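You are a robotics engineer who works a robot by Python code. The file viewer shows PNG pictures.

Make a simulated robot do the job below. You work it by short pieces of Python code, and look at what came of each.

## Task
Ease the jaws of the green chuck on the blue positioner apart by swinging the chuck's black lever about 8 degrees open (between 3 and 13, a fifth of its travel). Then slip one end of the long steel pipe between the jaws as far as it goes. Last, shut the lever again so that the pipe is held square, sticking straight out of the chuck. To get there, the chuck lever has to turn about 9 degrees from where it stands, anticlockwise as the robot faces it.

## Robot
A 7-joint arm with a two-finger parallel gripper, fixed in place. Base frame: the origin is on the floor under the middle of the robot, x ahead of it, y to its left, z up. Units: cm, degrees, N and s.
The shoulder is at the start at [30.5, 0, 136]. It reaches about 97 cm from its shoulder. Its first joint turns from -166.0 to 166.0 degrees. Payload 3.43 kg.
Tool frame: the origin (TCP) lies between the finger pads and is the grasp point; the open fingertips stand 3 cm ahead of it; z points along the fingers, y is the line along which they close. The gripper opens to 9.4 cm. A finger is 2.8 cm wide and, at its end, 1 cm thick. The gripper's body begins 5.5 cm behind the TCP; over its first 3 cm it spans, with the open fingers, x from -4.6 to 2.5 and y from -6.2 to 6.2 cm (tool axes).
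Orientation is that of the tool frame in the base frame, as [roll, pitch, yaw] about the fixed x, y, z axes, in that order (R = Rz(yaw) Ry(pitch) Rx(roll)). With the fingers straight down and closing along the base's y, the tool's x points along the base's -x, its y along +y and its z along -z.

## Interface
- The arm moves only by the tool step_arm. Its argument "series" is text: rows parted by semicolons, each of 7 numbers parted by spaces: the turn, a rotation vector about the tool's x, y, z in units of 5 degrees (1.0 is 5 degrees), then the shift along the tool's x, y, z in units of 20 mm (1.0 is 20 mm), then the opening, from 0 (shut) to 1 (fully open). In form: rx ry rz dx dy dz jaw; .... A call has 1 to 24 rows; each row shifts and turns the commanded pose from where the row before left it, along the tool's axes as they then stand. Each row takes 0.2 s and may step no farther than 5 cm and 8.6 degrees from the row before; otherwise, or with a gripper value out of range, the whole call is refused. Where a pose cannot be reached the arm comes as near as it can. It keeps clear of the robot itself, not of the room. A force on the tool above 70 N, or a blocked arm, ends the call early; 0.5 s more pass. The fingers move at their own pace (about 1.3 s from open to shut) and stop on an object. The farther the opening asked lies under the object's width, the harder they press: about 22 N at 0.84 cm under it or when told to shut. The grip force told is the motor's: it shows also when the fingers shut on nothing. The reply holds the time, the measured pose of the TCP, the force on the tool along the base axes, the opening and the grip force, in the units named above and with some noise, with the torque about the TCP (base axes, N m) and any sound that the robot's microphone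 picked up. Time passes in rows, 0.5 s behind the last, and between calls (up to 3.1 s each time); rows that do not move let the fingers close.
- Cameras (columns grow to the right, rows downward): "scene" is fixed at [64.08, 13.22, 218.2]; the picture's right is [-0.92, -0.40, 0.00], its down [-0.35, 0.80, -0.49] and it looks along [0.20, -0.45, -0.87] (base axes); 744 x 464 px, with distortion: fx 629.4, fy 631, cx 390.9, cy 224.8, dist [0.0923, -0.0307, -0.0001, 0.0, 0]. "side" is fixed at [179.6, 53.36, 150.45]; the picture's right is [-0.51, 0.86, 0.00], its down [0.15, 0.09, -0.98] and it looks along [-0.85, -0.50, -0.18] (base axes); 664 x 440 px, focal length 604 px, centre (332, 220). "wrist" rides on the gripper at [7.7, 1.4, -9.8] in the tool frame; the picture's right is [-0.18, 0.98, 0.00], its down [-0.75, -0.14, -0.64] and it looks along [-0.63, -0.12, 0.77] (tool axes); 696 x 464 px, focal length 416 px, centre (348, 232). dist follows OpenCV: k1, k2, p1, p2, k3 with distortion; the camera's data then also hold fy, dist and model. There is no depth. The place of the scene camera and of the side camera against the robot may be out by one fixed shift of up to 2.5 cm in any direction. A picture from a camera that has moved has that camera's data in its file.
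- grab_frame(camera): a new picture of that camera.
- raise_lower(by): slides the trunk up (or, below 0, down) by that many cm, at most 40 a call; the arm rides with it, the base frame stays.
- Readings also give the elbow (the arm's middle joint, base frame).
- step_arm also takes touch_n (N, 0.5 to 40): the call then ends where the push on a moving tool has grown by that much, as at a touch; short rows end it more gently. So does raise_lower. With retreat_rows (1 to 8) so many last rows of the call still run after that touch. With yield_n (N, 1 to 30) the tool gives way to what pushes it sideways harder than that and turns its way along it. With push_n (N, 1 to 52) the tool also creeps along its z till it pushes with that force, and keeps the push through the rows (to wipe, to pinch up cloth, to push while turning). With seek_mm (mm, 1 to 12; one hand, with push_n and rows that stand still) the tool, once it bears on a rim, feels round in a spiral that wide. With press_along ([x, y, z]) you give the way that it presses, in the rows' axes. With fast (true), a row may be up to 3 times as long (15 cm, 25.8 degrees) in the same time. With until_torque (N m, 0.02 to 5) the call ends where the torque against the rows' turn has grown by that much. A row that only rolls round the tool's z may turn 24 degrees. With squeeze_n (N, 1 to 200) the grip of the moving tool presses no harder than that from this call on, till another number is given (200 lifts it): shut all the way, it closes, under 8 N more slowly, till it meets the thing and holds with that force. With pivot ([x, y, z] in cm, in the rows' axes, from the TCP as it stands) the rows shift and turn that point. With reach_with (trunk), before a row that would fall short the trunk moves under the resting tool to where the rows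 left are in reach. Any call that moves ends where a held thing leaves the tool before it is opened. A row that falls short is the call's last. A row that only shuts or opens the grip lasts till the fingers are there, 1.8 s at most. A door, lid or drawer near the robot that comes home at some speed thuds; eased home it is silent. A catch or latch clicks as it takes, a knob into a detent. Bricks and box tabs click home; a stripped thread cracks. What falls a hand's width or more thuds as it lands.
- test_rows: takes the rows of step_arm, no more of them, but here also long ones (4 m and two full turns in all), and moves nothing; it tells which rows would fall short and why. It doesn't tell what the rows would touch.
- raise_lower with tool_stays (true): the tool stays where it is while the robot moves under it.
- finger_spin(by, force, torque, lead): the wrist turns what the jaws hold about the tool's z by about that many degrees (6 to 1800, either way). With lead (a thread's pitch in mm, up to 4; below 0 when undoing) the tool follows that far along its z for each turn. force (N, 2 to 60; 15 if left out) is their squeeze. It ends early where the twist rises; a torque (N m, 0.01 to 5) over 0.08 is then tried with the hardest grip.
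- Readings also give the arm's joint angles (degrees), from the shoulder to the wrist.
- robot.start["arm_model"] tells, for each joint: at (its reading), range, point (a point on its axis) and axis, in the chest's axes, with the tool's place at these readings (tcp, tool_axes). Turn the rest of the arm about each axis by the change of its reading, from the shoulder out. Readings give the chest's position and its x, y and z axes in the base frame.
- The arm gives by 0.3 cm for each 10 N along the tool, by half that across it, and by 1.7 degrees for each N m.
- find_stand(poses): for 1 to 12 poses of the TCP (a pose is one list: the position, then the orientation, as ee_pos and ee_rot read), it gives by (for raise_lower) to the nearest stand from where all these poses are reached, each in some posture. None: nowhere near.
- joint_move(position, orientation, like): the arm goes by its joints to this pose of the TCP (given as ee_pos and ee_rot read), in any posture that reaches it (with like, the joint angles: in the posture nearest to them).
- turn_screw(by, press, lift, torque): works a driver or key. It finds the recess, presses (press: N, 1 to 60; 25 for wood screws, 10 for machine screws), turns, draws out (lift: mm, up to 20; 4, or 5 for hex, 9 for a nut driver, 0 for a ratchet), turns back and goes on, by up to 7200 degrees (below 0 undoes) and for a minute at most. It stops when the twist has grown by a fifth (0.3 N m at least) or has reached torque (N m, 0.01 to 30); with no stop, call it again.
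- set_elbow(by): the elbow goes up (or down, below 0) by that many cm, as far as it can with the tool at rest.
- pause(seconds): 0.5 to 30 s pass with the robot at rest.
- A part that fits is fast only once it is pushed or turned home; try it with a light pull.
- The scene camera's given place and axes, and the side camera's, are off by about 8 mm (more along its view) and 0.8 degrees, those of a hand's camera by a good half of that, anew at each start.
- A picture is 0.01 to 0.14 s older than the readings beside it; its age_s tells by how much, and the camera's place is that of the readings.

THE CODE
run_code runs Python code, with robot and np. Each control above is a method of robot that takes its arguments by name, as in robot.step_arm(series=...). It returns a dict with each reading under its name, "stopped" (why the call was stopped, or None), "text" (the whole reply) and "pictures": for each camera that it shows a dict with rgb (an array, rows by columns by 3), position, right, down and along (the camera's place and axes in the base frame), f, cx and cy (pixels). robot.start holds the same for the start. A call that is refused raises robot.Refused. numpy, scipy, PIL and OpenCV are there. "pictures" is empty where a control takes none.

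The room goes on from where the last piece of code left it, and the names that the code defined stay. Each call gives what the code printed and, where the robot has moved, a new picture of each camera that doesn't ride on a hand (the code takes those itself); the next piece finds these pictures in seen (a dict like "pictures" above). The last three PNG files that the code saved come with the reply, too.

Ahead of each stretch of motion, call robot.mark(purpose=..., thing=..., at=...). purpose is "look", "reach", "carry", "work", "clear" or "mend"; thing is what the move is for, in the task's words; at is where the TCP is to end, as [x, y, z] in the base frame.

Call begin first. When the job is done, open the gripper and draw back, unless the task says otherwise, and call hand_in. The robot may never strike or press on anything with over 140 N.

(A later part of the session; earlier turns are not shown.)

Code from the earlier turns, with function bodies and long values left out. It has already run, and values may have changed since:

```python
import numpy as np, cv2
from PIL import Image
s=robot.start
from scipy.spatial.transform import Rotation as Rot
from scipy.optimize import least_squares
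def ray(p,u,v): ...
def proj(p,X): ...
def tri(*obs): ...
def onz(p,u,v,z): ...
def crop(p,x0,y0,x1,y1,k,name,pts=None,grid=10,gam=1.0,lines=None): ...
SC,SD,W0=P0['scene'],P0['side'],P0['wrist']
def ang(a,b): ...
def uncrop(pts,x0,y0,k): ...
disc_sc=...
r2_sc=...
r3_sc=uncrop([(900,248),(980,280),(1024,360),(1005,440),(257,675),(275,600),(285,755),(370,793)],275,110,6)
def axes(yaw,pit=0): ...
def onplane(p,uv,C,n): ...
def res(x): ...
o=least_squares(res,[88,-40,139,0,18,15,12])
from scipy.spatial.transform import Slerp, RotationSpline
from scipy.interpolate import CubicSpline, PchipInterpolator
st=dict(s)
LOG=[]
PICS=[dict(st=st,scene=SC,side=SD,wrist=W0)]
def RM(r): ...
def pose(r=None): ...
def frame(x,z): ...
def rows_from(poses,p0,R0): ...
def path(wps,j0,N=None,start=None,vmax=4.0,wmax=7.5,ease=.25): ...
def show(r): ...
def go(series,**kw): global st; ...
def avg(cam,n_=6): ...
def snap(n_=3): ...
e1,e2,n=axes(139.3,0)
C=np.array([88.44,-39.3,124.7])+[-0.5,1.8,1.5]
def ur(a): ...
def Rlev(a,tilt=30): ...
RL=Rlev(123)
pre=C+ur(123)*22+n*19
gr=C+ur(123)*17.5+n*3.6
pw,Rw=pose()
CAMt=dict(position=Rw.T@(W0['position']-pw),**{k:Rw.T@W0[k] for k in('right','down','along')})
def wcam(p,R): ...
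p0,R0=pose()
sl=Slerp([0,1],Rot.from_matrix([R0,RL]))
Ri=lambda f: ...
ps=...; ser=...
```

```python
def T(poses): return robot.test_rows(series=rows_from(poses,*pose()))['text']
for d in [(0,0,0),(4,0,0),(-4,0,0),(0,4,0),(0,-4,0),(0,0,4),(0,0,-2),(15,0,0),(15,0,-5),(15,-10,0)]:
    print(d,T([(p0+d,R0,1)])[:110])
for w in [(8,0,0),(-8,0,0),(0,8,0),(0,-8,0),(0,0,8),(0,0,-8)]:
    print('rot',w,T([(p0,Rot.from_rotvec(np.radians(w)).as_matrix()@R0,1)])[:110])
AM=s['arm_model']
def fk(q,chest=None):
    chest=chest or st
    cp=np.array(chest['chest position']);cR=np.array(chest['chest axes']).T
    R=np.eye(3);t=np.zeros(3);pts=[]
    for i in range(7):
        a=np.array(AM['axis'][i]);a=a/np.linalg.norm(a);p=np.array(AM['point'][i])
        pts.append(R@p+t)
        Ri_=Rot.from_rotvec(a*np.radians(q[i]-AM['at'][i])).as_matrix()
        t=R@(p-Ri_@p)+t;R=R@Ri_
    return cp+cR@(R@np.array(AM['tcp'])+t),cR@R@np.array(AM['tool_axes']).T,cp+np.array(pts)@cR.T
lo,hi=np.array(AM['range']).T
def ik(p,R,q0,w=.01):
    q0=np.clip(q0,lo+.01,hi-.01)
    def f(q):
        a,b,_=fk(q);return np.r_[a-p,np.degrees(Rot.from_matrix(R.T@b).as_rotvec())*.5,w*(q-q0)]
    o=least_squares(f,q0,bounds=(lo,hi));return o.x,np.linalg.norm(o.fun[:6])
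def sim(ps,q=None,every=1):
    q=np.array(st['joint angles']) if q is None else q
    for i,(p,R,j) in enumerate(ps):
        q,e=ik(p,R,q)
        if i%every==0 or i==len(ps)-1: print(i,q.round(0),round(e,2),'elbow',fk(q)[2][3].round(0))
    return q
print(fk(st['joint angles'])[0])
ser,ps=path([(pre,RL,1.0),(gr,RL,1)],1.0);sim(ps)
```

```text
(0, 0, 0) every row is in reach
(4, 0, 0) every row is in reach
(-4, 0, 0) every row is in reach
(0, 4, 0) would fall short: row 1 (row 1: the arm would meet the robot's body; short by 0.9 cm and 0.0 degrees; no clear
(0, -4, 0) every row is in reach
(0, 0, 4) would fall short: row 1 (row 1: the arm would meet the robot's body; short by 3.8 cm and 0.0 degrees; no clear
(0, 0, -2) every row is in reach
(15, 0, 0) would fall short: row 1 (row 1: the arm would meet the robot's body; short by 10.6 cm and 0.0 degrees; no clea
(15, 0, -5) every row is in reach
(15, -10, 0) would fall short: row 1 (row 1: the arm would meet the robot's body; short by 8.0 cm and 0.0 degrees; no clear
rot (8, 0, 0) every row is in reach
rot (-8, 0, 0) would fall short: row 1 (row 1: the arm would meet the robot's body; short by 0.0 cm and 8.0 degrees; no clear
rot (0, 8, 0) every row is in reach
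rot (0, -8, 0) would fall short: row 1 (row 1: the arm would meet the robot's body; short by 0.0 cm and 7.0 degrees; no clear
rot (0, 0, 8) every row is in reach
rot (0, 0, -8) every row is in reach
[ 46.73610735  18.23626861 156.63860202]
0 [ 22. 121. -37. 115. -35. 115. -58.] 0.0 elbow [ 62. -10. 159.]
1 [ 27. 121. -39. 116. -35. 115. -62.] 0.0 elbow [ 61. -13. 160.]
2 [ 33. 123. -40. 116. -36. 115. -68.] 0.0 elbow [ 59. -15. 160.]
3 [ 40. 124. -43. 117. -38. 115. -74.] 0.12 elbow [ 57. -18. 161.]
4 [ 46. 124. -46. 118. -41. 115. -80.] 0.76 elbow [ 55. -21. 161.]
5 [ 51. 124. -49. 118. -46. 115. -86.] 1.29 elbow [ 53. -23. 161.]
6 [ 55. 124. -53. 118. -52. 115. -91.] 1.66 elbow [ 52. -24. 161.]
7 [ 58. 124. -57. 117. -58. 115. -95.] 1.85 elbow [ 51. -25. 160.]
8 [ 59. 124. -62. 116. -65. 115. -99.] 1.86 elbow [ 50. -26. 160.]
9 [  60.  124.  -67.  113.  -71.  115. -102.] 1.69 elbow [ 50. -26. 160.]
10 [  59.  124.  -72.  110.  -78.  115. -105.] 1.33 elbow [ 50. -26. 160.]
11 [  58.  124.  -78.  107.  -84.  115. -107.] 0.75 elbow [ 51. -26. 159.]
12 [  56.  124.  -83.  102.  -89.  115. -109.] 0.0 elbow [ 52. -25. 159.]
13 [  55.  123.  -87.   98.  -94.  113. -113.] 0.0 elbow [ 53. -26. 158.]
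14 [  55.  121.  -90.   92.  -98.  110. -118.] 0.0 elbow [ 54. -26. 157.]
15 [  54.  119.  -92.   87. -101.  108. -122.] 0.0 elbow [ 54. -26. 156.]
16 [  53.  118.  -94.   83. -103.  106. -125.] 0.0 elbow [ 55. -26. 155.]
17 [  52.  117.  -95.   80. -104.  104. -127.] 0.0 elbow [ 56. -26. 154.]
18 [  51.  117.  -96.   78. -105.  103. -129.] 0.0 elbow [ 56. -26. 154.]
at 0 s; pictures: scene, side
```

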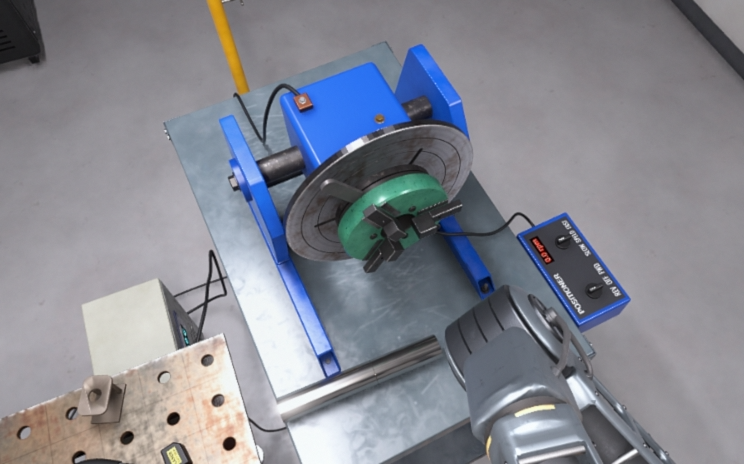

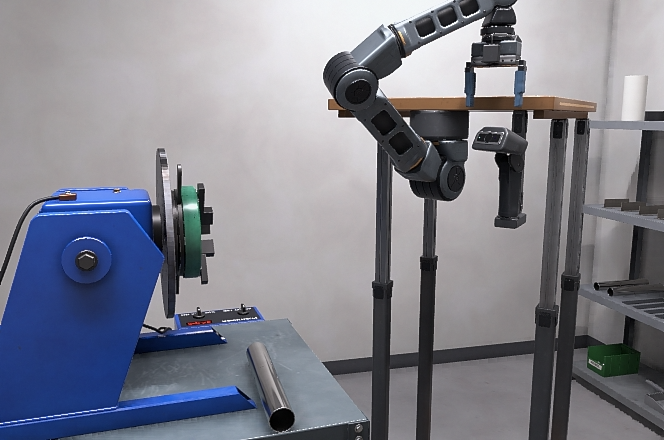

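```python
for tilt in (30,45):
  RL=Rlev(123,tilt);sl=Slerp([0,1],Rot.from_matrix([R0,RL]))
  gr=C+ur(123)*17.3+n*3.9
  pre=C+ur(123)*20+n*12
  for mid,f,m2,f2 in [((60,13,152),.12,(75,-4,146),.5),((60,10,151.5),.12,(74,-5,145),.45),((62,12,151),.2,(76,-4,145),.55)]:
    ser,ps=path([(np.array(mid,float),Ri(f),1.0),(np.array(m2,float),Ri(f2),1.0)],1.0)
    print(tilt,mid,len(ps),T(ps+[(pre,RL,.6),(gr,RL,.6)])[:150])
    print(proj(wcam(*ps[-1][:2]),[C+n*5,C+ur(123)*17+n*2.3,[72,-28,96],[95,-4,96]]).round().tolist())
  sim(ps+[(pre,RL,.6),(gr,RL,.6)],every=3)
```

```text
30 (60, 13, 152) 12 every row is in reach
[[201.0, 161.0], [222.0, 316.0], [287.0, -87.0], [529.0, 24.0]]
30 (60, 10, 151.5) 11 every row is in reach
[[195.0, 178.0], [218.0, 338.0], [282.0, -70.0], [520.0, 45.0]]
30 (62, 12, 151) 12 would fall short: row 7, 8, 9, 10, 11, 12, 13, 14 (row 7: the arm would meet the robot's body; short by 1.8 cm and 2.0 degrees; another posture of the
[[204.0, 155.0], [224.0, 313.0], [292.0, -104.0], [546.0, 8.0]]
0 [ 21. 120. -38. 115. -36. 115. -58.] 0.0 elbow [ 62. -10. 159.]
3 [ 34. 120. -48. 114. -44. 115. -76.] 0.0 elbow [ 60. -16. 159.]
6 [ 43. 121. -59. 111. -56. 115. -92.] 0.0 elbow [ 57. -21. 158.]
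9 [  50.  120.  -68.  108.  -69.  115. -103.] 0.0 elbow [ 55. -24. 157.]
12 [  55.  120.  -90.   92.  -99.  110. -118.] 0.01 elbow [ 54. -26. 156.]
13 [  52.  116.  -95.   79. -105.  104. -128.] 0.01 elbow [ 56. -26. 154.]
45 (60, 13, 152) 12 every row is in reach
[[190.0, 116.0], [217.0, 275.0], [277.0, -171.0], [537.0, -30.0]]
45 (60, 10, 151.5) 11 every row is in reach
[[185.0, 138.0], [213.0, 301.0], [273.0, -141.0], [525.0, -1.0]]
45 (62, 12, 151) 12 would fall short: row 3, 4, 5, 6, 7, 8, 9, 10, 11, 12, 13, 14 (row 3: the arm would meet the robot's body; short by 2.7 cm and 2.0 degrees; another po
[[192.0, 106.0], [218.0, 269.0], [280.0, -201.0], [557.0, -54.0]]
0 [ 21. 120. -38. 115. -36. 115. -58.] 0.0 elbow [ 62. -10. 159.]
3 [ 34. 121. -48. 114. -45. 115. -77.] 0.0 elbow [ 60. -16. 159.]
6 [ 43. 121. -58. 113. -59. 115. -92.] 0.0 elbow [ 57. -20. 159.]
9 [  51.  119.  -66.  112.  -75.  115. -104.] 0.0 elbow [ 55. -24. 157.]
12 [  59.  120.  -88.  103. -111.  105. -115.] 0.01 elbow [ 52. -28. 156.]
13 [  58.  116.  -93.   92. -117.   97. -122.] 0.01 elbow [ 53. -29. 154.]
at 0 s; pictures: scene, side
```

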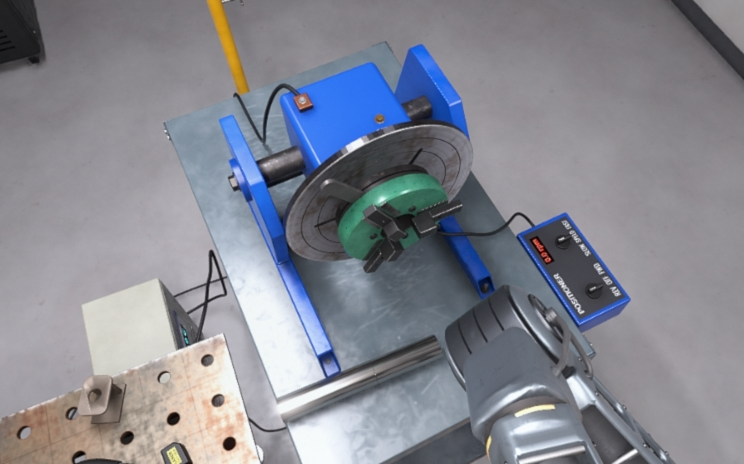

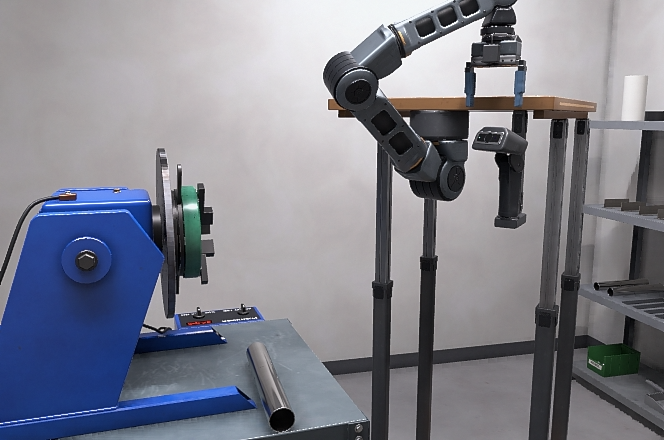

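```python
RL=Rlev(123,30);sl=Slerp([0,1],Rot.from_matrix([R0,RL]))
Rz=lambda a: Rot.from_euler('z',a,degrees=True).as_matrix()
for m2,f2,yz in [((76,-9,144.5),.6,10),((77,-11,144),.65,8),((78,-12,144),.7,6)]:
    ser,ps=path([(np.array((60,11,151.8)),Ri(.12)@Rz(6),1.0),(np.array(m2,float),Ri(f2)@Rz(yz),1.0)],1.0)
    print(len(ps),T(ps+[(pre,RL,.6),(gr,RL,.6)])[:150])
    print(proj(wcam(*ps[-1][:2]),[C+n*5,C+n*8.6,C+ur(123)*17+n*2.3]).round().tolist())
print(pre,gr)
```

```text
13 every row is in reach
[[271.0, 159.0], [264.0, 134.0], [315.0, 320.0]]
14 every row is in reach
[[280.0, 141.0], [273.0, 115.0], [323.0, 313.0]]
14 every row is in reach
[[286.0, 123.0], [279.0, 95.0], [326.0, 301.0]]
[ 85.94555287 -21.41662809 142.97341136] [ 91.12751373 -27.81348095 140.70900083]
at 0 s; pictures: scene, side
```

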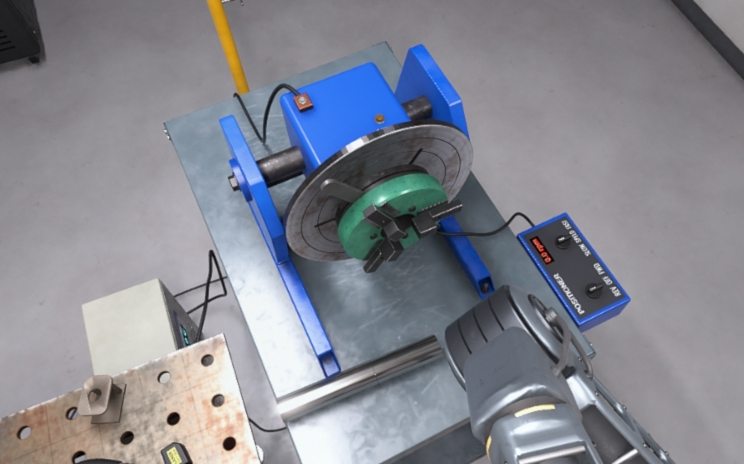

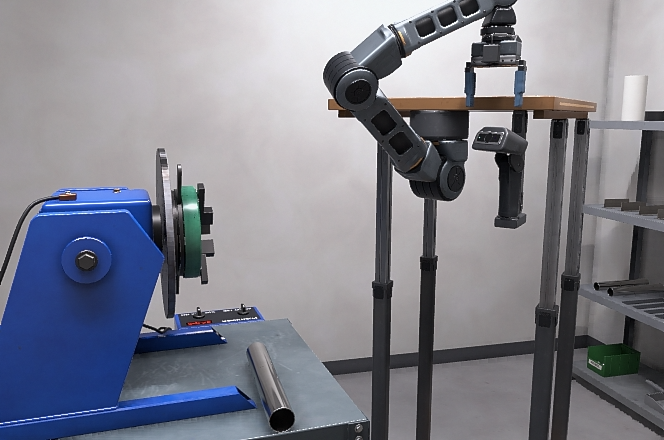

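```python
PICS[0]=dict(st=st,**{c:avg(c,6) for c in('wrist','scene','side')})
ser,ps=path([(np.array((60,11,151.8)),Ri(.12)@Rz(6),1.0),(np.array((77,-11,144.)),Ri(.7)@Rz(9),1.0)],1.0)
t=T(ps+[(pre,RL,.6),(gr,RL,.6)]);print(t)
if t.startswith('every'):
    robot.mark(purpose='reach',thing="chuck's black lever",at=gr.round(1).tolist())
    go(ser);print(ps[-1][0],Rot.from_matrix(ps[-1][1]).as_euler('xyz',degrees=True));d=snap(6)
```

```text
would fall short: row 9, 10, 11, 12, 13, 14, 15, 16 (row 9: the arm would meet the robot's body; short by 3.3 cm and 4.0 degrees; another posture of the arm reaches the last pose; with reach_with the robot looks for a place from which the rows are in reach)
at 0 s; pictures: scene, side
```

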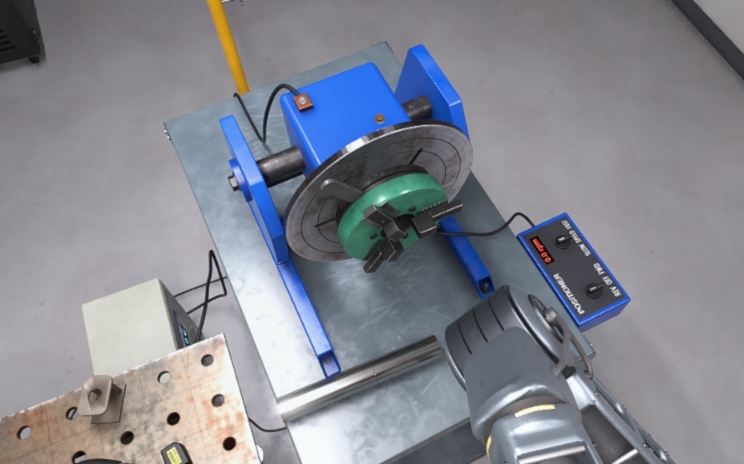

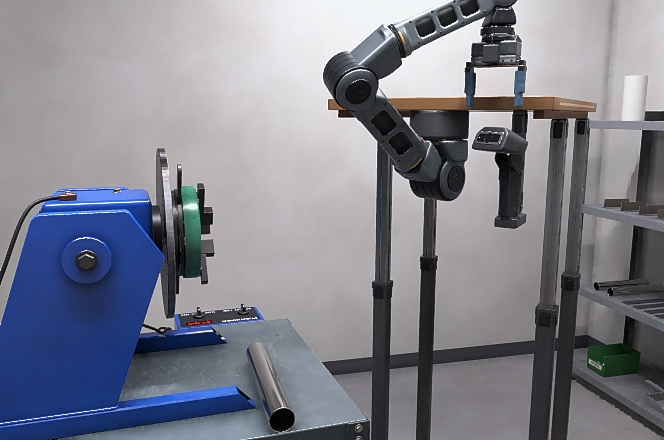

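```python
ser,ps=path([(np.array((60.5,11,151.3)),Ri(.11)@Rz(6),1.0),(np.array((77.5,-11,142.7)),Ri(.65)@Rz(11),1.0)],1.0)
t=T(ps+[(pre,RL,.6),(gr,RL,.6)]);print(t)
if t.startswith('every'):
    robot.mark(purpose='reach',thing="chuck's black lever",at=gr.round(1).tolist())
    go(ser);print(ps[-1][0],Rot.from_matrix(ps[-1][1]).as_euler('xyz',degrees=True));d=snap(6)
```

```text
every row is in reach
{'stopped': None, 'time': 3.3, 'ee_pos': [77.45, -11.22, 142.72], 'ee_rot': [-158.5, 18.8, 152.9], 'wrist_force': [0.0, -0.3, 0.2], 'wrist_torque': [0.03, 0.01, 0.01], 'grip_width': 9.41, 'grip_force': 0.1, 'joint angles': [58.9, 116.4, -73.1, 108.0, -82.2, 114.6, -100.7], 'elbow': [52.18, -28.39, 154.74], 'chest position': [30.69, -0.0, 135.96]}
{"joints allow a turn about the tool's z of": [70.0, -70.0]}
[ 77.5 -11.  142.7] [-158.33595349   18.89315472  152.68150657]
pic 1
at 3 s; pictures: scene, side, w.png
```

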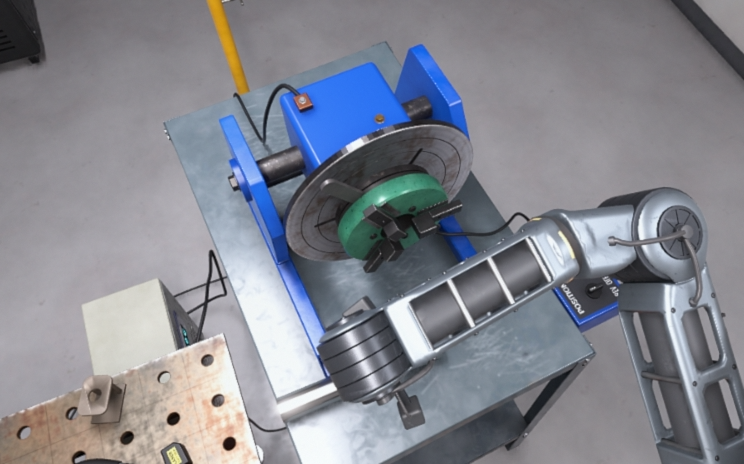

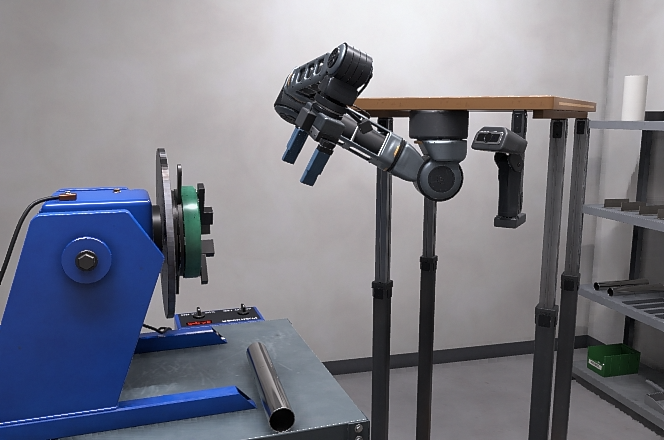

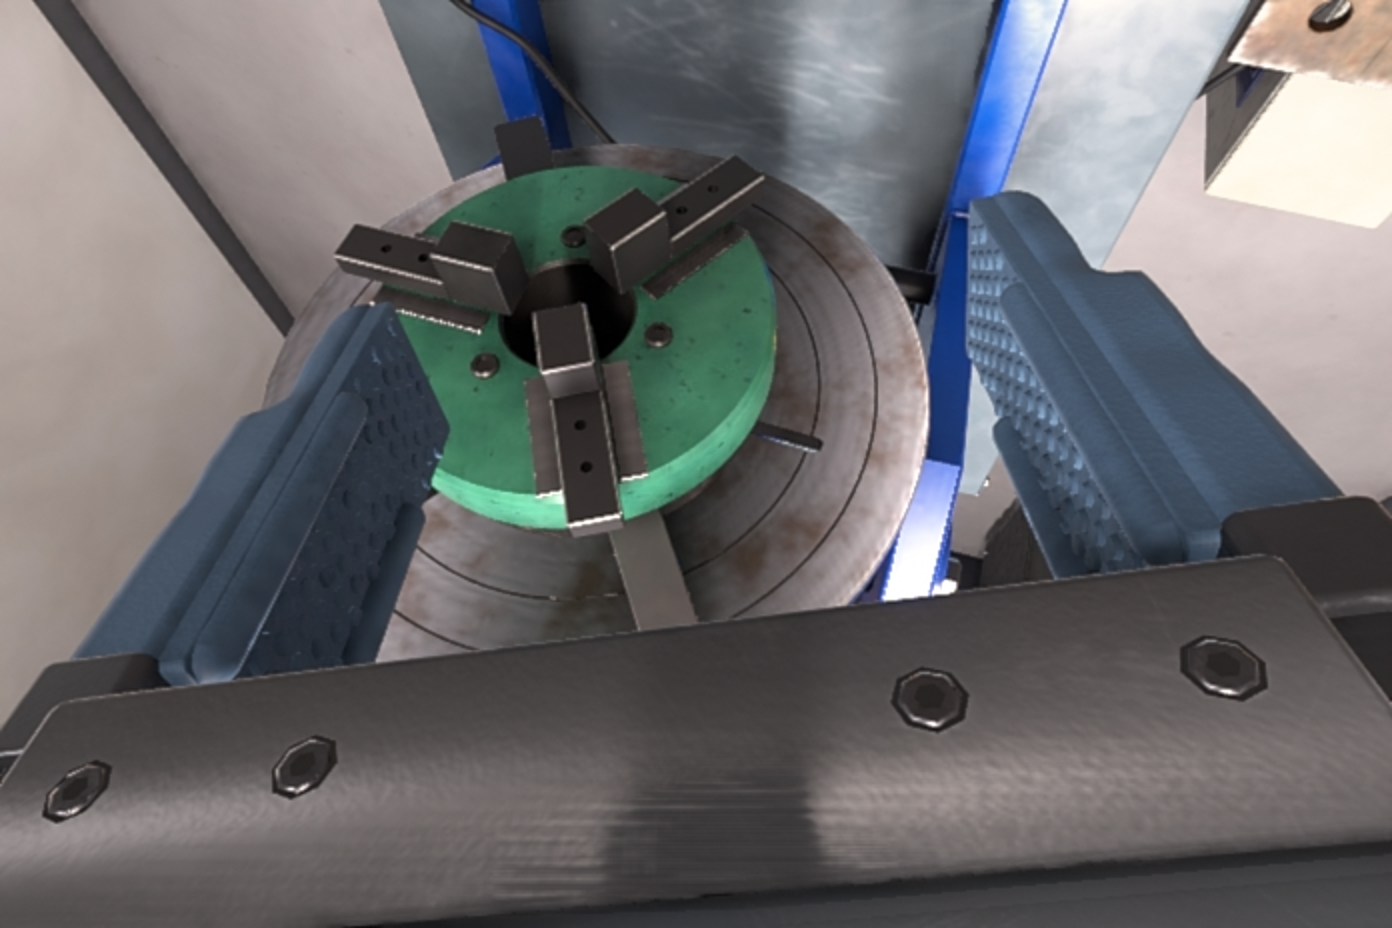

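```python
W1=PICS[1]['wrist']
crop(W1,160,50,400,200,6,'a.png',gam=.65)
crop(W1,220,140,380,325,7,'b.png',gam=.7)
crop(PICS[1]['side'],265,90,365,195,10,'c.png',gam=.7)
```

```text
at 3 s; pictures: a.png, b.png, c.png
```

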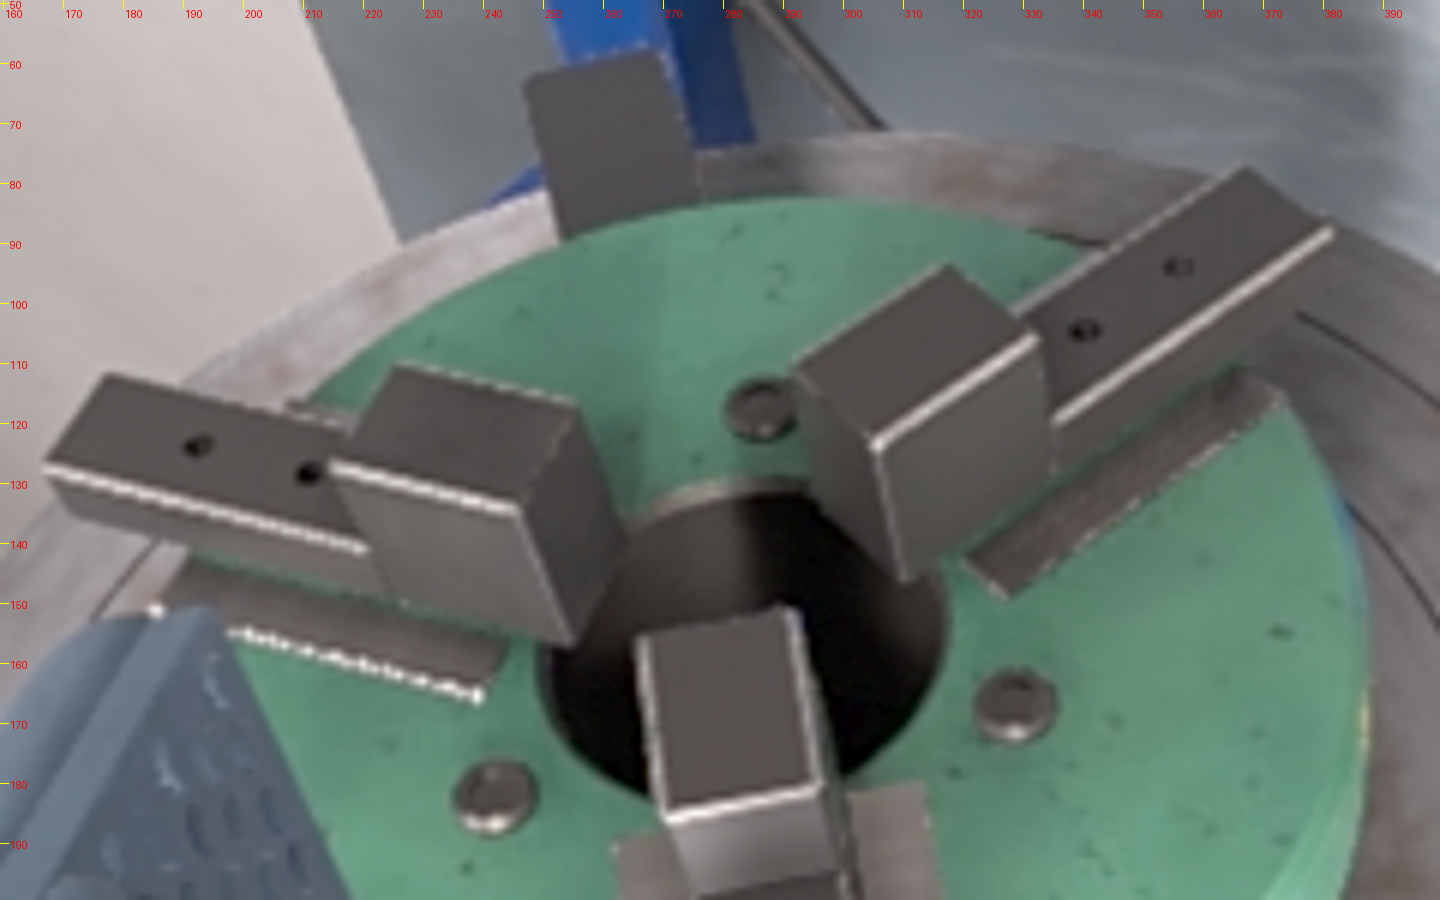

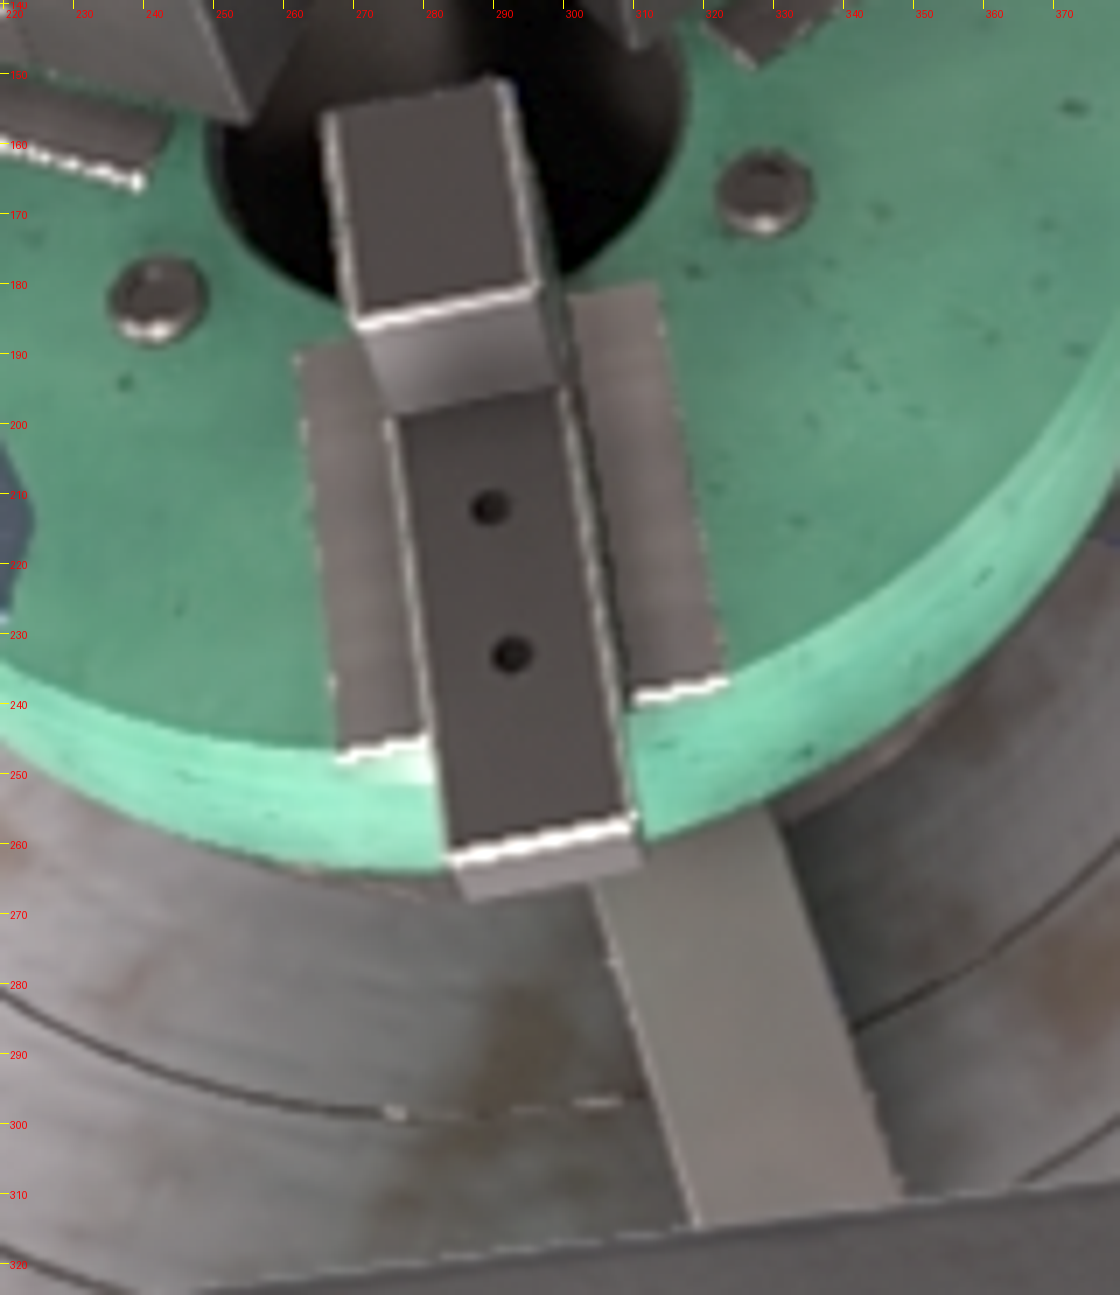

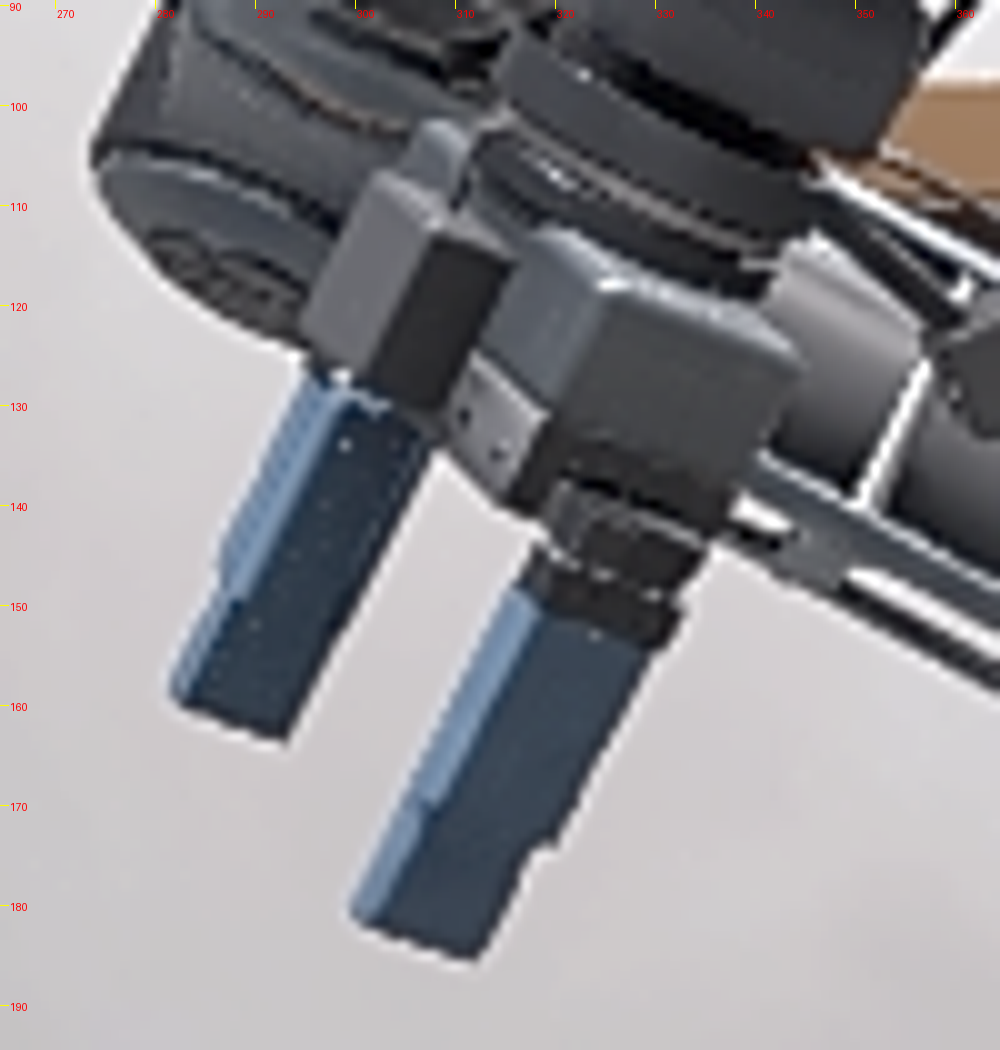

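```python
def U(pt,x0,y0,k): return np.array([x0+pt[0]/k-.5,y0+pt[1]/k-.5])
OBS=[]  # (pic, cam, fn(params)->3D, uv, sigma)
def ch(m,r,t,h,a):
    e1,e2,n=m['ax'];a=np.radians(a);u=np.cos(a)*e1+np.sin(a)*e2;tt=-np.sin(a)*e1+np.cos(a)*e2
    return m['C']+r*u+t*tt+h*n
def jawpt(j,kind,sg,ri='ri'):
    def f(m):
        a=m['a0']+120*j;r=m[ri]
        return {'bi':lambda:ch(m,r,sg*m['hw'],m['nf'],a),'bo':lambda:ch(m,r+m['bl'],sg*m['hw'],m['nf'],a),'so':lambda:ch(m,r+m['sl'],sg*m['hw'],m['ns'],a),
         'base':lambda:ch(m,r,sg*m['hw'],m['nb'],a),'h1':lambda:ch(m,r+m['h1'],0,m['ns'],a),'h2':lambda:ch(m,r+m['h2'],0,m['ns'],a)}[kind]()
    return f
def addj(pic,cam,cr,L,ri='ri',sg=.5):
    for j,k,g,u,v in L: OBS.append((pic,cam,jawpt(j,k,g,ri),U((u,v),*cr),sg,f'{j}{k}{g}'))
addj(1,'wrist',(160,50,6),[(2,'bi',1,519,512),(2,'bi',-1,576,401),(2,'bo',1,329,466),(2,'bo',-1,397,363),(2,'so',1,43,468),(2,'so',-1,108,372),(2,'base',1,573,648),
 (1,'bi',1,789,364),(1,'bi',-1,876,447),(1,'bo',1,948,262),(1,'bo',-1,1038,339),(1,'so',1,1247,166),(1,'so',-1,1335,232),(1,'base',-1,903,583),
 (0,'bi',1,797,605),(0,'bi',-1,637,637),(0,'bo',1,822,791),(0,'bo',-1,667,823),(2,'h1',0,310,472),(2,'h2',0,198,446),(1,'h1',0,1085,331),(1,'h2',0,1178,266)])
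addj(1,'wrist',(220,140,7),[(0,'so',1,634,825),(0,'so',-1,444,861),(0,'h1',0,489,508),(0,'h2',0,511,654)])
addj(0,'scene',(310,160,8),[(0,'so',1,452,462),(0,'so',-1,531,399),(0,'bo',1,640,615),(0,'bo',-1,712,555),(0,'bi',1,690,655),(0,'bi',-1,766,596),
 (2,'bi',1,886,585),(2,'bo',1,1012,532),(2,'bi',-1,884,634),(2,'bo',-1,1008,582),(2,'so',1,1219,357),(2,'so',-1,1208,410),(2,'base',1,815,467),
 (1,'bi',-1,680,729),(1,'bi',1,752,717),(1,'bo',-1,616,811),(1,'bo',1,686,803),(1,'so',-1,450,903),(1,'so',1,520,892),(0,'h1',0,588,491),(1,'h1',0,577,783)])
addj(0,'side',(150,140,7),[(0,'so',1,383,342),(0,'so',-1,373,302),(0,'bo',1,440,508),(0,'bo',-1,432,468),(0,'bi',1,440,590),(2,'bi',-1,420,656),(1,'bi',-1,442,695),(1,'bo',-1,451,790),(1,'bo',1,446,814),(1,'so',1,403,1007),(1,'so',-1,405,985)])
def toolpt(pic,q):
    p,R=pose(PICS[pic]['st']);X=p+R@np.array(q,float);return lambda m:X
def addt(pic,cam,q,uv,sg=.8): OBS.append((pic,cam,toolpt(pic,q),np.array(uv,float),sg,'tool'))
addt(0,'side',(0,-5.2,3),(469,105.5));addt(0,'side',(0,5.2,3),(517.2,105.2))
addt(1,'side',(0,-5.2,3),U((230,724),265,90,10));addt(1,'side',(0,5.2,3),U((415,943),265,90,10))
CIR=[] # (pic,cam,radius name,n name,uvs)
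CIR+=[(0,'scene','Rd',None,disc_sc),(0,'scene','R2',None,r2_sc),(0,'scene','R3',None,r3_sc)]
CIR+=[(1,'wrist','Rd',None,uncrop([(620,144),(700,156),(800,197),(880,262),(920,340),(929,410),(915,490),(880,565),(400,215),(330,275),(285,345)],0,0,2))]
CIR+=[(1,'wrist','R3',None,np.r_[uncrop([(10,995),(200,1080),(395,1113),(600,1103),(870,1022),(1000,945),(1110,845)],220,140,7),uncrop([(1350,505),(1435,625)],160,50,6),uncrop([(820,385)],0,0,2)])]
CIR+=[(1,'wrist','R2',None,np.r_[uncrop([(10,1250),(1030,1177),(1115,1122)],220,140,7),uncrop([(1300,315),(1435,403)],160,50,6),uncrop([(877,400)],0,0,2)])]
CIR+=[(1,'wrist','Rg','ng',np.r_[uncrop([(400,330),(565,238),(700,204),(830,196),(1000,222),(1335,490)],160,50,6),uncrop([(50,680),(250,742),(800,640),(1000,480)],220,140,7)])]
CIR+=[(1,'wrist','Rb','ng',uncrop([(537,670),(570,750),(640,798),(850,772),(920,705),(950,620),(760,476),(680,486)],160,50,6))]
CIR+=[(0,'scene','Rg','ng',uncrop([(650,312),(800,252),(950,232),(1050,255),(1098,310),(350,560),(297,670),(310,750),(380,793),(810,682)],310,160,8))]
CIR+=[(0,'scene','Rb','ng',uncrop([(700,458),(780,432),(835,450),(567,585),(590,615)],310,160,8))]
FREE=[[(0,'scene',594,353),(0,'side',287,318)],[(0,'side',368.5,420),(0,'wrist',330,181)],[(0,'scene',326,377),(0,'side',256,407)],[(0,'scene',166,122),(1,'wrist',490,246.5)]]
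X0=dict(Cx=C[0],Cy=C[1],Cz=C[2],yaw=139.3,pit=0,a0=117,ri=2.3,bl=2.8,sl=9,hw=1.1,nf=8.6,ns=6.6,nb=5.3,h1=5,h2=7,Rd=17.9,R2=15.2,R3=12.3,Rg=9.8,Rb=3.3,ng=5)
for c in('scene','side','wrist'):
    for k in range(6): X0[f'{c}{k}']=0
for k in range(3): X0[f'sh{k}']=0
EXTRA=[]
def model(x):
    m=dict(zip(X0,x));m['C']=np.array([m['Cx'],m['Cy'],m['Cz']]);m['ax']=axes(m['yaw'],m['pit']);m['cams']={};return m
def cam(m,pic,c):
    key=(pic if c=='wrist' else 0,c)
    if key not in m['cams']:
        p=dict(PICS[key[0]][c]);e=np.array([m[f'{c}{k}'] for k in range(6)])
        if c=='wrist':
            _,R=pose(PICS[pic]['st']);t=R@e[:3];w=R@e[3:]
        else: t=e[:3]+[m['sh0'],m['sh1'],m['sh2']];w=e[3:]
        Q=Rot.from_rotvec(np.radians(w)).as_matrix();p['position']=p['position']+t
        for k in('right','down','along'): p[k]=Q@p[k]
        p['cx']-=.5;p['cy']-=.5
        m['cams'][key]=p
    p=dict(m['cams'][key]);p['rgb']=PICS[pic][c]['rgb'];return p
def tri2(obs):
    A=np.zeros((3,3));b=np.zeros(3)
    for p,u,v in obs:
        o,d=ray(p,u,v);M=np.eye(3)-np.outer(d,d);A+=M;b+=M@o
    return np.linalg.solve(A,b)
def resid(x,verb=False):
    m=model(x);r=[]
    for pic,c,f,uv,sg,nm in OBS:
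        e=proj(cam(m,pic,c),f(m))[0]-uv;r+=list(e/sg)
        if verb and (np.abs(e).max()>.9 or nm=='tool'): print(pic,c,nm,e.round(2))
    n=m['ax'][2]
    for pic,c,rn,nn,uvs in CIR:
        p=cam(m,pic,c);Cc=m['C']+n*(m[nn] if nn else 0);ee=[]
        for uv in uvs:
            X=onplane(p,uv,Cc,n);u=(X-Cc)/np.linalg.norm(X-Cc);a,b=proj(p,[Cc+u*m[rn],Cc+u*m[rn]+.01*np.cross(n,u)]);t=(b-a)/np.linalg.norm(b-a);d=uv-a
            ee.append(d[0]*t[1]-d[1]*t[0])
        r+=list(np.array(ee)/.6)
        if verb: print(pic,c,rn,np.round(ee,1))
    for F in FREE:
        ob=[(cam(m,a,b),u,v) for a,b,u,v in F];X=tri2(ob);e=np.array([proj(p,X)[0]-(u,v) for p,u,v in ob]).ravel();r+=list(e/1.)
        if verb: print('free',X.round(1),e.round(1))
    for c,a,b in(('scene',.6,.5),('side',.6,.5),('wrist',.3,.3)):
        r+=[m[f'{c}{k}']/(a if k<3 else b) for k in range(6)]
    r+=[m[f'sh{k}']/1.3 for k in range(3)]+[m['pit']/.3]
    for f in EXTRA:
        e=f(m);r+=list(e)
        if verb: print('extra',np.round(e,1))
    return np.array(r)
def solve(verb=True):
    global M,C,e1,e2,n,SIG
    o=least_squares(resid,np.array(list(X0.values()),float),loss='soft_l1',f_scale=2,x_scale='jac',diff_step=None)
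    if verb: resid(o.x,True)
    sg=np.sqrt(np.diag(np.linalg.pinv(o.jac.T@o.jac)));SIG=dict(zip(X0,sg))
    print('rms',np.sqrt(np.mean(o.fun**2)).round(2),' '.join(f'{k}={v:.2f}({e:.2f})' for k,v,e in zip(X0,o.x,sg)))
    for k,v in zip(list(X0),o.x): X0[k]=v
    M=model(o.x);C=M['C'];e1,e2,n=M['ax']
solve()
p,R=pose()
fp=[p+R@np.array([x,y,3]) for x in(-1.4,1.4) for y in(-5.7,-4.7,4.7,5.7)]
crop(cam(M,1,'wrist'),100,70,600,350,3,'a.png',pts=proj(cam(M,1,'wrist'),fp),gam=.7,grid=20)
```

```text
1 wrist 0bi1 [-0.9   0.93]
1 wrist 0bo-1 [-0.62 -0.93]
0 scene 0bo1 [-2.11  0.22]
0 side tool [0.38 0.23]
0 side tool [0.03 0.21]
1 side tool [-0.38 -0.36]
1 side tool [-0.43 -0.24]
0 scene Rd [-0.5 -0.7 -0.3 -0.4 -0.  -0.2 -0.3  0.6  1.   0.3 -0.7 -0.9 -0.2  0.2
 -0.2 -1.4  0.3  0.9  0.7  0.4 -0.4 -0.6 -0.6]
0 scene R2 [-0.2 -0.  -0.2 -0.5 -0.3  1.1  1.  -0.4 -0.3 -0.5  0.3 -0.1]
0 scene R3 [-0.   0.1 -0.5 -0.1 -0.3 -0.3 -0.6  0. ]
1 wrist Rd [-0.5  1.7  2.9  0.5 -0.   0.1 -0.  -1.4  0.3 -0.4  0.3]
1 wrist R3 [ 0.1  0.3  0.4  0.3 -0.2 -0.1  0.7 -0.7  0.3 -0.4]
1 wrist R2 [ 0.3  0.2  0.3 -0.3 -0.1 -0.2]
1 wrist Rg [ 1.2 -0.4 -0.4 -0.2  0.1 -1.3  0.6 -0.  -0.3  0.2]
1 wrist Rb [ 0.  -0.3 -0.6  0.   0.4 -0.   0.3 -0.5]
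0 scene Rg [-0.4 -0.5  0.   0.4  0.4  0.4  0.2 -0.1  0.1  0.3]
0 scene Rb [ 0.3 -0.1  0.4 -0.1  0.7]
free [ 43.9 -38.8  94.4] [ 0.1  0.5 -0.3 -0.1]
free [84.6  7.7 94.6] [-0.1 -0.1  0.1 -0.1]
free [ 91.8 -13.3  95.1] [-0.  -0.3  0.3  0.1]
free [156.9 -55.9  94.7] [-0.9  0.8 -1.2  0.1]
rms 0.85 Cx=89.10(0.28) Cy=-37.76(0.25) Cz=127.09(0.18) yaw=139.02(0.23) pit=-0.15(0.17) a0=117.19(0.24) ri=2.45(0.02) bl=3.10(0.03) sl=9.13(0.06) hw=1.07(0.01) nf=9.11(0.06) ns=7.22(0.05) nb=5.97(0.07) h1=4.76(0.05) h2=6.78(0.06) Rd=17.75(0.11) R2=15.11(0.09) R3=12.16(0.08) Rg=9.55(0.06) Rb=3.27(0.03) ng=5.86(0.05) scene0=0.06(0.49) scene1=-0.03(0.50) scene2=0.17(0.51) scene3=0.09(0.22) scene4=-0.77(0.24) scene5=-0.63(0.24) side0=-0.02(0.48) side1=0.29(0.53) side2=0.10(0.52) side3=-0.17(0.24) side4=0.19(0.25) side5=-0.20(0.26) wrist0=-0.39(0.21) wrist1=-0.15(0.25) wrist2=0.13(0.16) wrist3=0.15(0.21) wrist4=-0.05(0.20) wrist5=-0.11(0.23) sh0=0.17(0.51) sh1=1.36(0.58) sh2=1.38(0.63)
at 3 s; pictures: a.png
```

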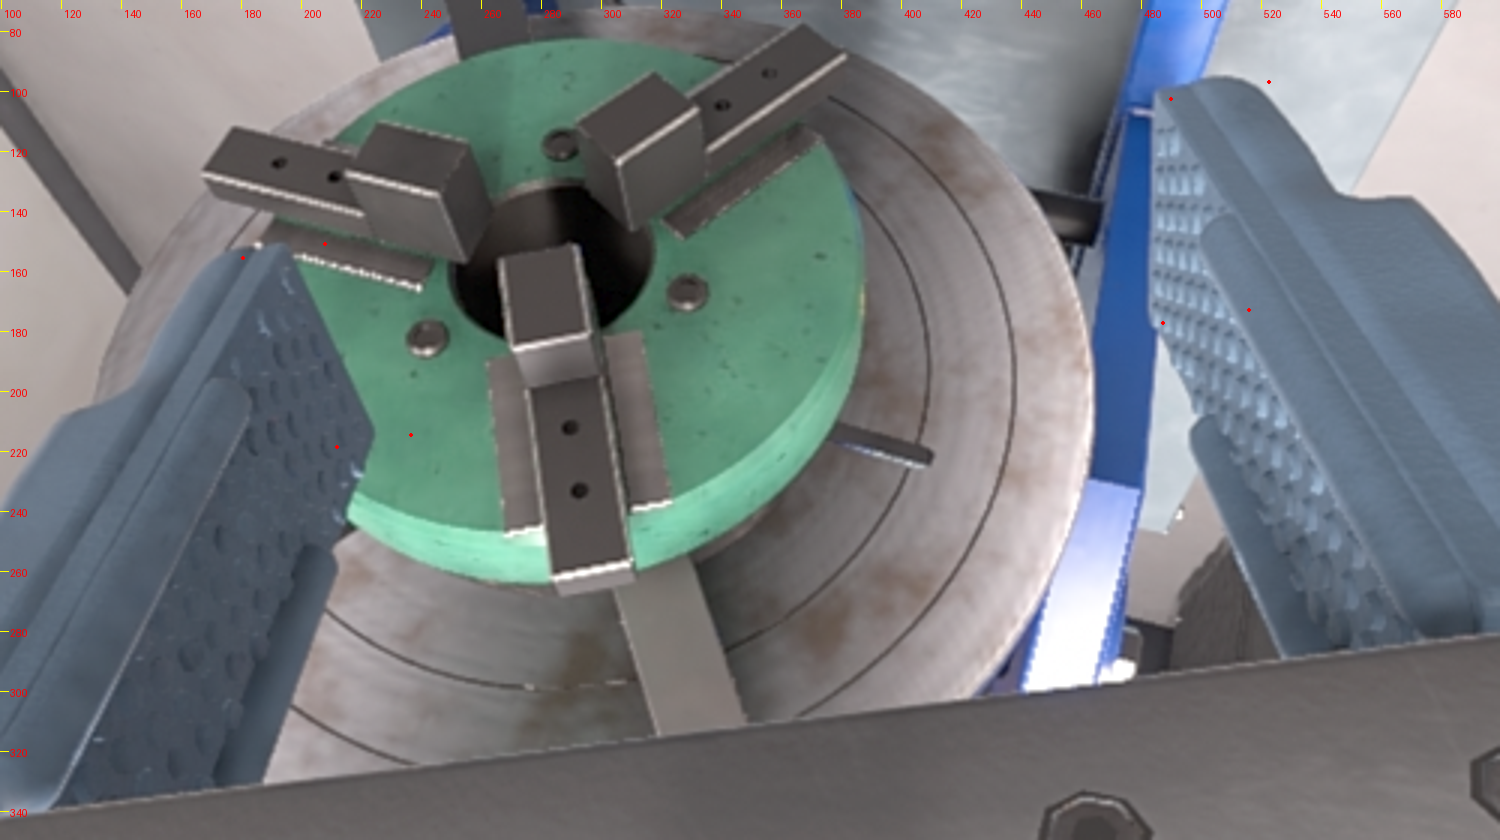

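```python
X0.update(fy=4.8,fx=1.4,fz=3.0)
def fing(pic,sx,sy):
    p,R=pose(PICS[pic]['st']);return lambda m:p+R@np.array([sx*m['fx'],sy*m['fy'],m['fz']])
for sx,sy,uv in[(1,-1,(194.5,150.3)),(-1,-1,(224.5,213.5)),(1,1,(484,100)),(-1,1,(482.3,176))]:
    OBS.append((1,'wrist',fing(1,sx,sy),np.array(uv),1.5,'tool'))
EXTRA.append(lambda m:[(m['fy']-4.78)/.1,(m['fx']-1.4)/.05,(m['fz']-3)/.15])
solve(False)
def loc(X): d=np.array(X)-C;return np.array([d@e1,d@e2,d@n])
W=cam(M,1,'wrist');S=cam(M,0,'scene');D=cam(M,0,'side')
tt=np.cross(n,ur(124))
for u,v in[(176.3,180),(180.6,180),(178.5,163.5)]:
    print('side lever',loc(onplane(D,(u,v),C+tt*(1.2 if v>170 else 0),tt)).round(2))
for nl in(2.6,2.9):
    Lp=[loc(onplane(W,U(q,220,140,7),C+n*nl,n))[:2] for q in[(588,885),(693,1225),(772,805),(906,1203)]]
    print(np.round(Lp,2),[np.degrees(np.arctan2(*(b-a)[::-1])).round(1) for a,b in(Lp[:2],Lp[2:])],[np.degrees(np.arctan2(*(b+a)[::-1])).round(1) for a,b in((Lp[0],Lp[2]),(Lp[1],Lp[3]))])
    print([(q@[-np.sin(np.radians(124)),np.cos(np.radians(124))]).round(2) for q in Lp])
X=tri2([(S,324.5,182.5),(D,178.5,164.5)]);print('tip',loc(X),np.linalg.norm(loc(X)[:2]))
A=tri2([(S,281,410),(D,281.5,419)]);B=tri2([(S,438,344.5),(D,256,351.5),(cam(M,0,'wrist'),140,169)]);print(A,B,ang(B,A))
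crop(D,235,330,315,440,10,'a.png',gam=.8)
crop(S,265,320,455,435,7,'b.png',gam=1.2)
```

```text
rms 0.84 Cx=89.36(0.14) Cy=-37.55(0.18) Cz=127.07(0.15) yaw=139.03(0.21) pit=-0.16(0.17) a0=117.21(0.21) ri=2.45(0.02) bl=3.10(0.03) sl=9.12(0.06) hw=1.07(0.01) nf=9.11(0.06) ns=7.21(0.05) nb=5.96(0.06) h1=4.75(0.04) h2=6.77(0.06) Rd=17.73(0.10) R2=15.10(0.09) R3=12.15(0.07) Rg=9.54(0.06) Rb=3.27(0.03) ng=5.85(0.05) scene0=0.16(0.48) scene1=-0.02(0.50) scene2=0.09(0.50) scene3=0.07(0.21) scene4=-0.78(0.23) scene5=-0.61(0.22) side0=-0.09(0.48) side1=0.32(0.53) side2=0.16(0.52) side3=-0.12(0.22) side4=0.19(0.25) side5=-0.14(0.25) wrist0=-0.51(0.10) wrist1=0.16(0.06) wrist2=0.12(0.13) wrist3=0.18(0.20) wrist4=-0.09(0.20) wrist5=-0.12(0.19) sh0=0.31(0.49) sh1=1.53(0.56) sh2=1.35(0.62) fy=4.82(0.06) fx=1.40(0.03) fz=2.95(0.13)
side lever [-9.57 12.05  1.57]
side lever [-9.55 12.02  2.38]
side lever [-10.31  15.28   2.05]
[[-4.67  9.  ]
 [-7.39 12.87]
 [-6.62  7.31]
 [-9.79 11.92]] [np.float64(125.1), np.float64(124.6)] [np.float64(124.7), np.float64(124.7)]
[np.float64(-1.16), np.float64(-1.07), np.float64(1.39), np.float64(1.45)]
[[-4.76  9.11]
 [-7.45 12.94]
 [-6.69  7.44]
 [-9.83 12.  ]] [np.float64(125.1), np.float64(124.6)] [np.float64(124.7), np.float64(124.7)]
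[np.float64(-1.15), np.float64(-1.06), np.float64(1.38), np.float64(1.44)]
tip [-10.18110112  15.06635994   2.06967022] 18.18378458312932
[96.68000757 -3.68264917 97.27845807] [ 73.72293602 -26.98459595  97.27380332] (np.float64(45.43), np.float64(32.71))
at 3 s; pictures: a.png, b.png
```

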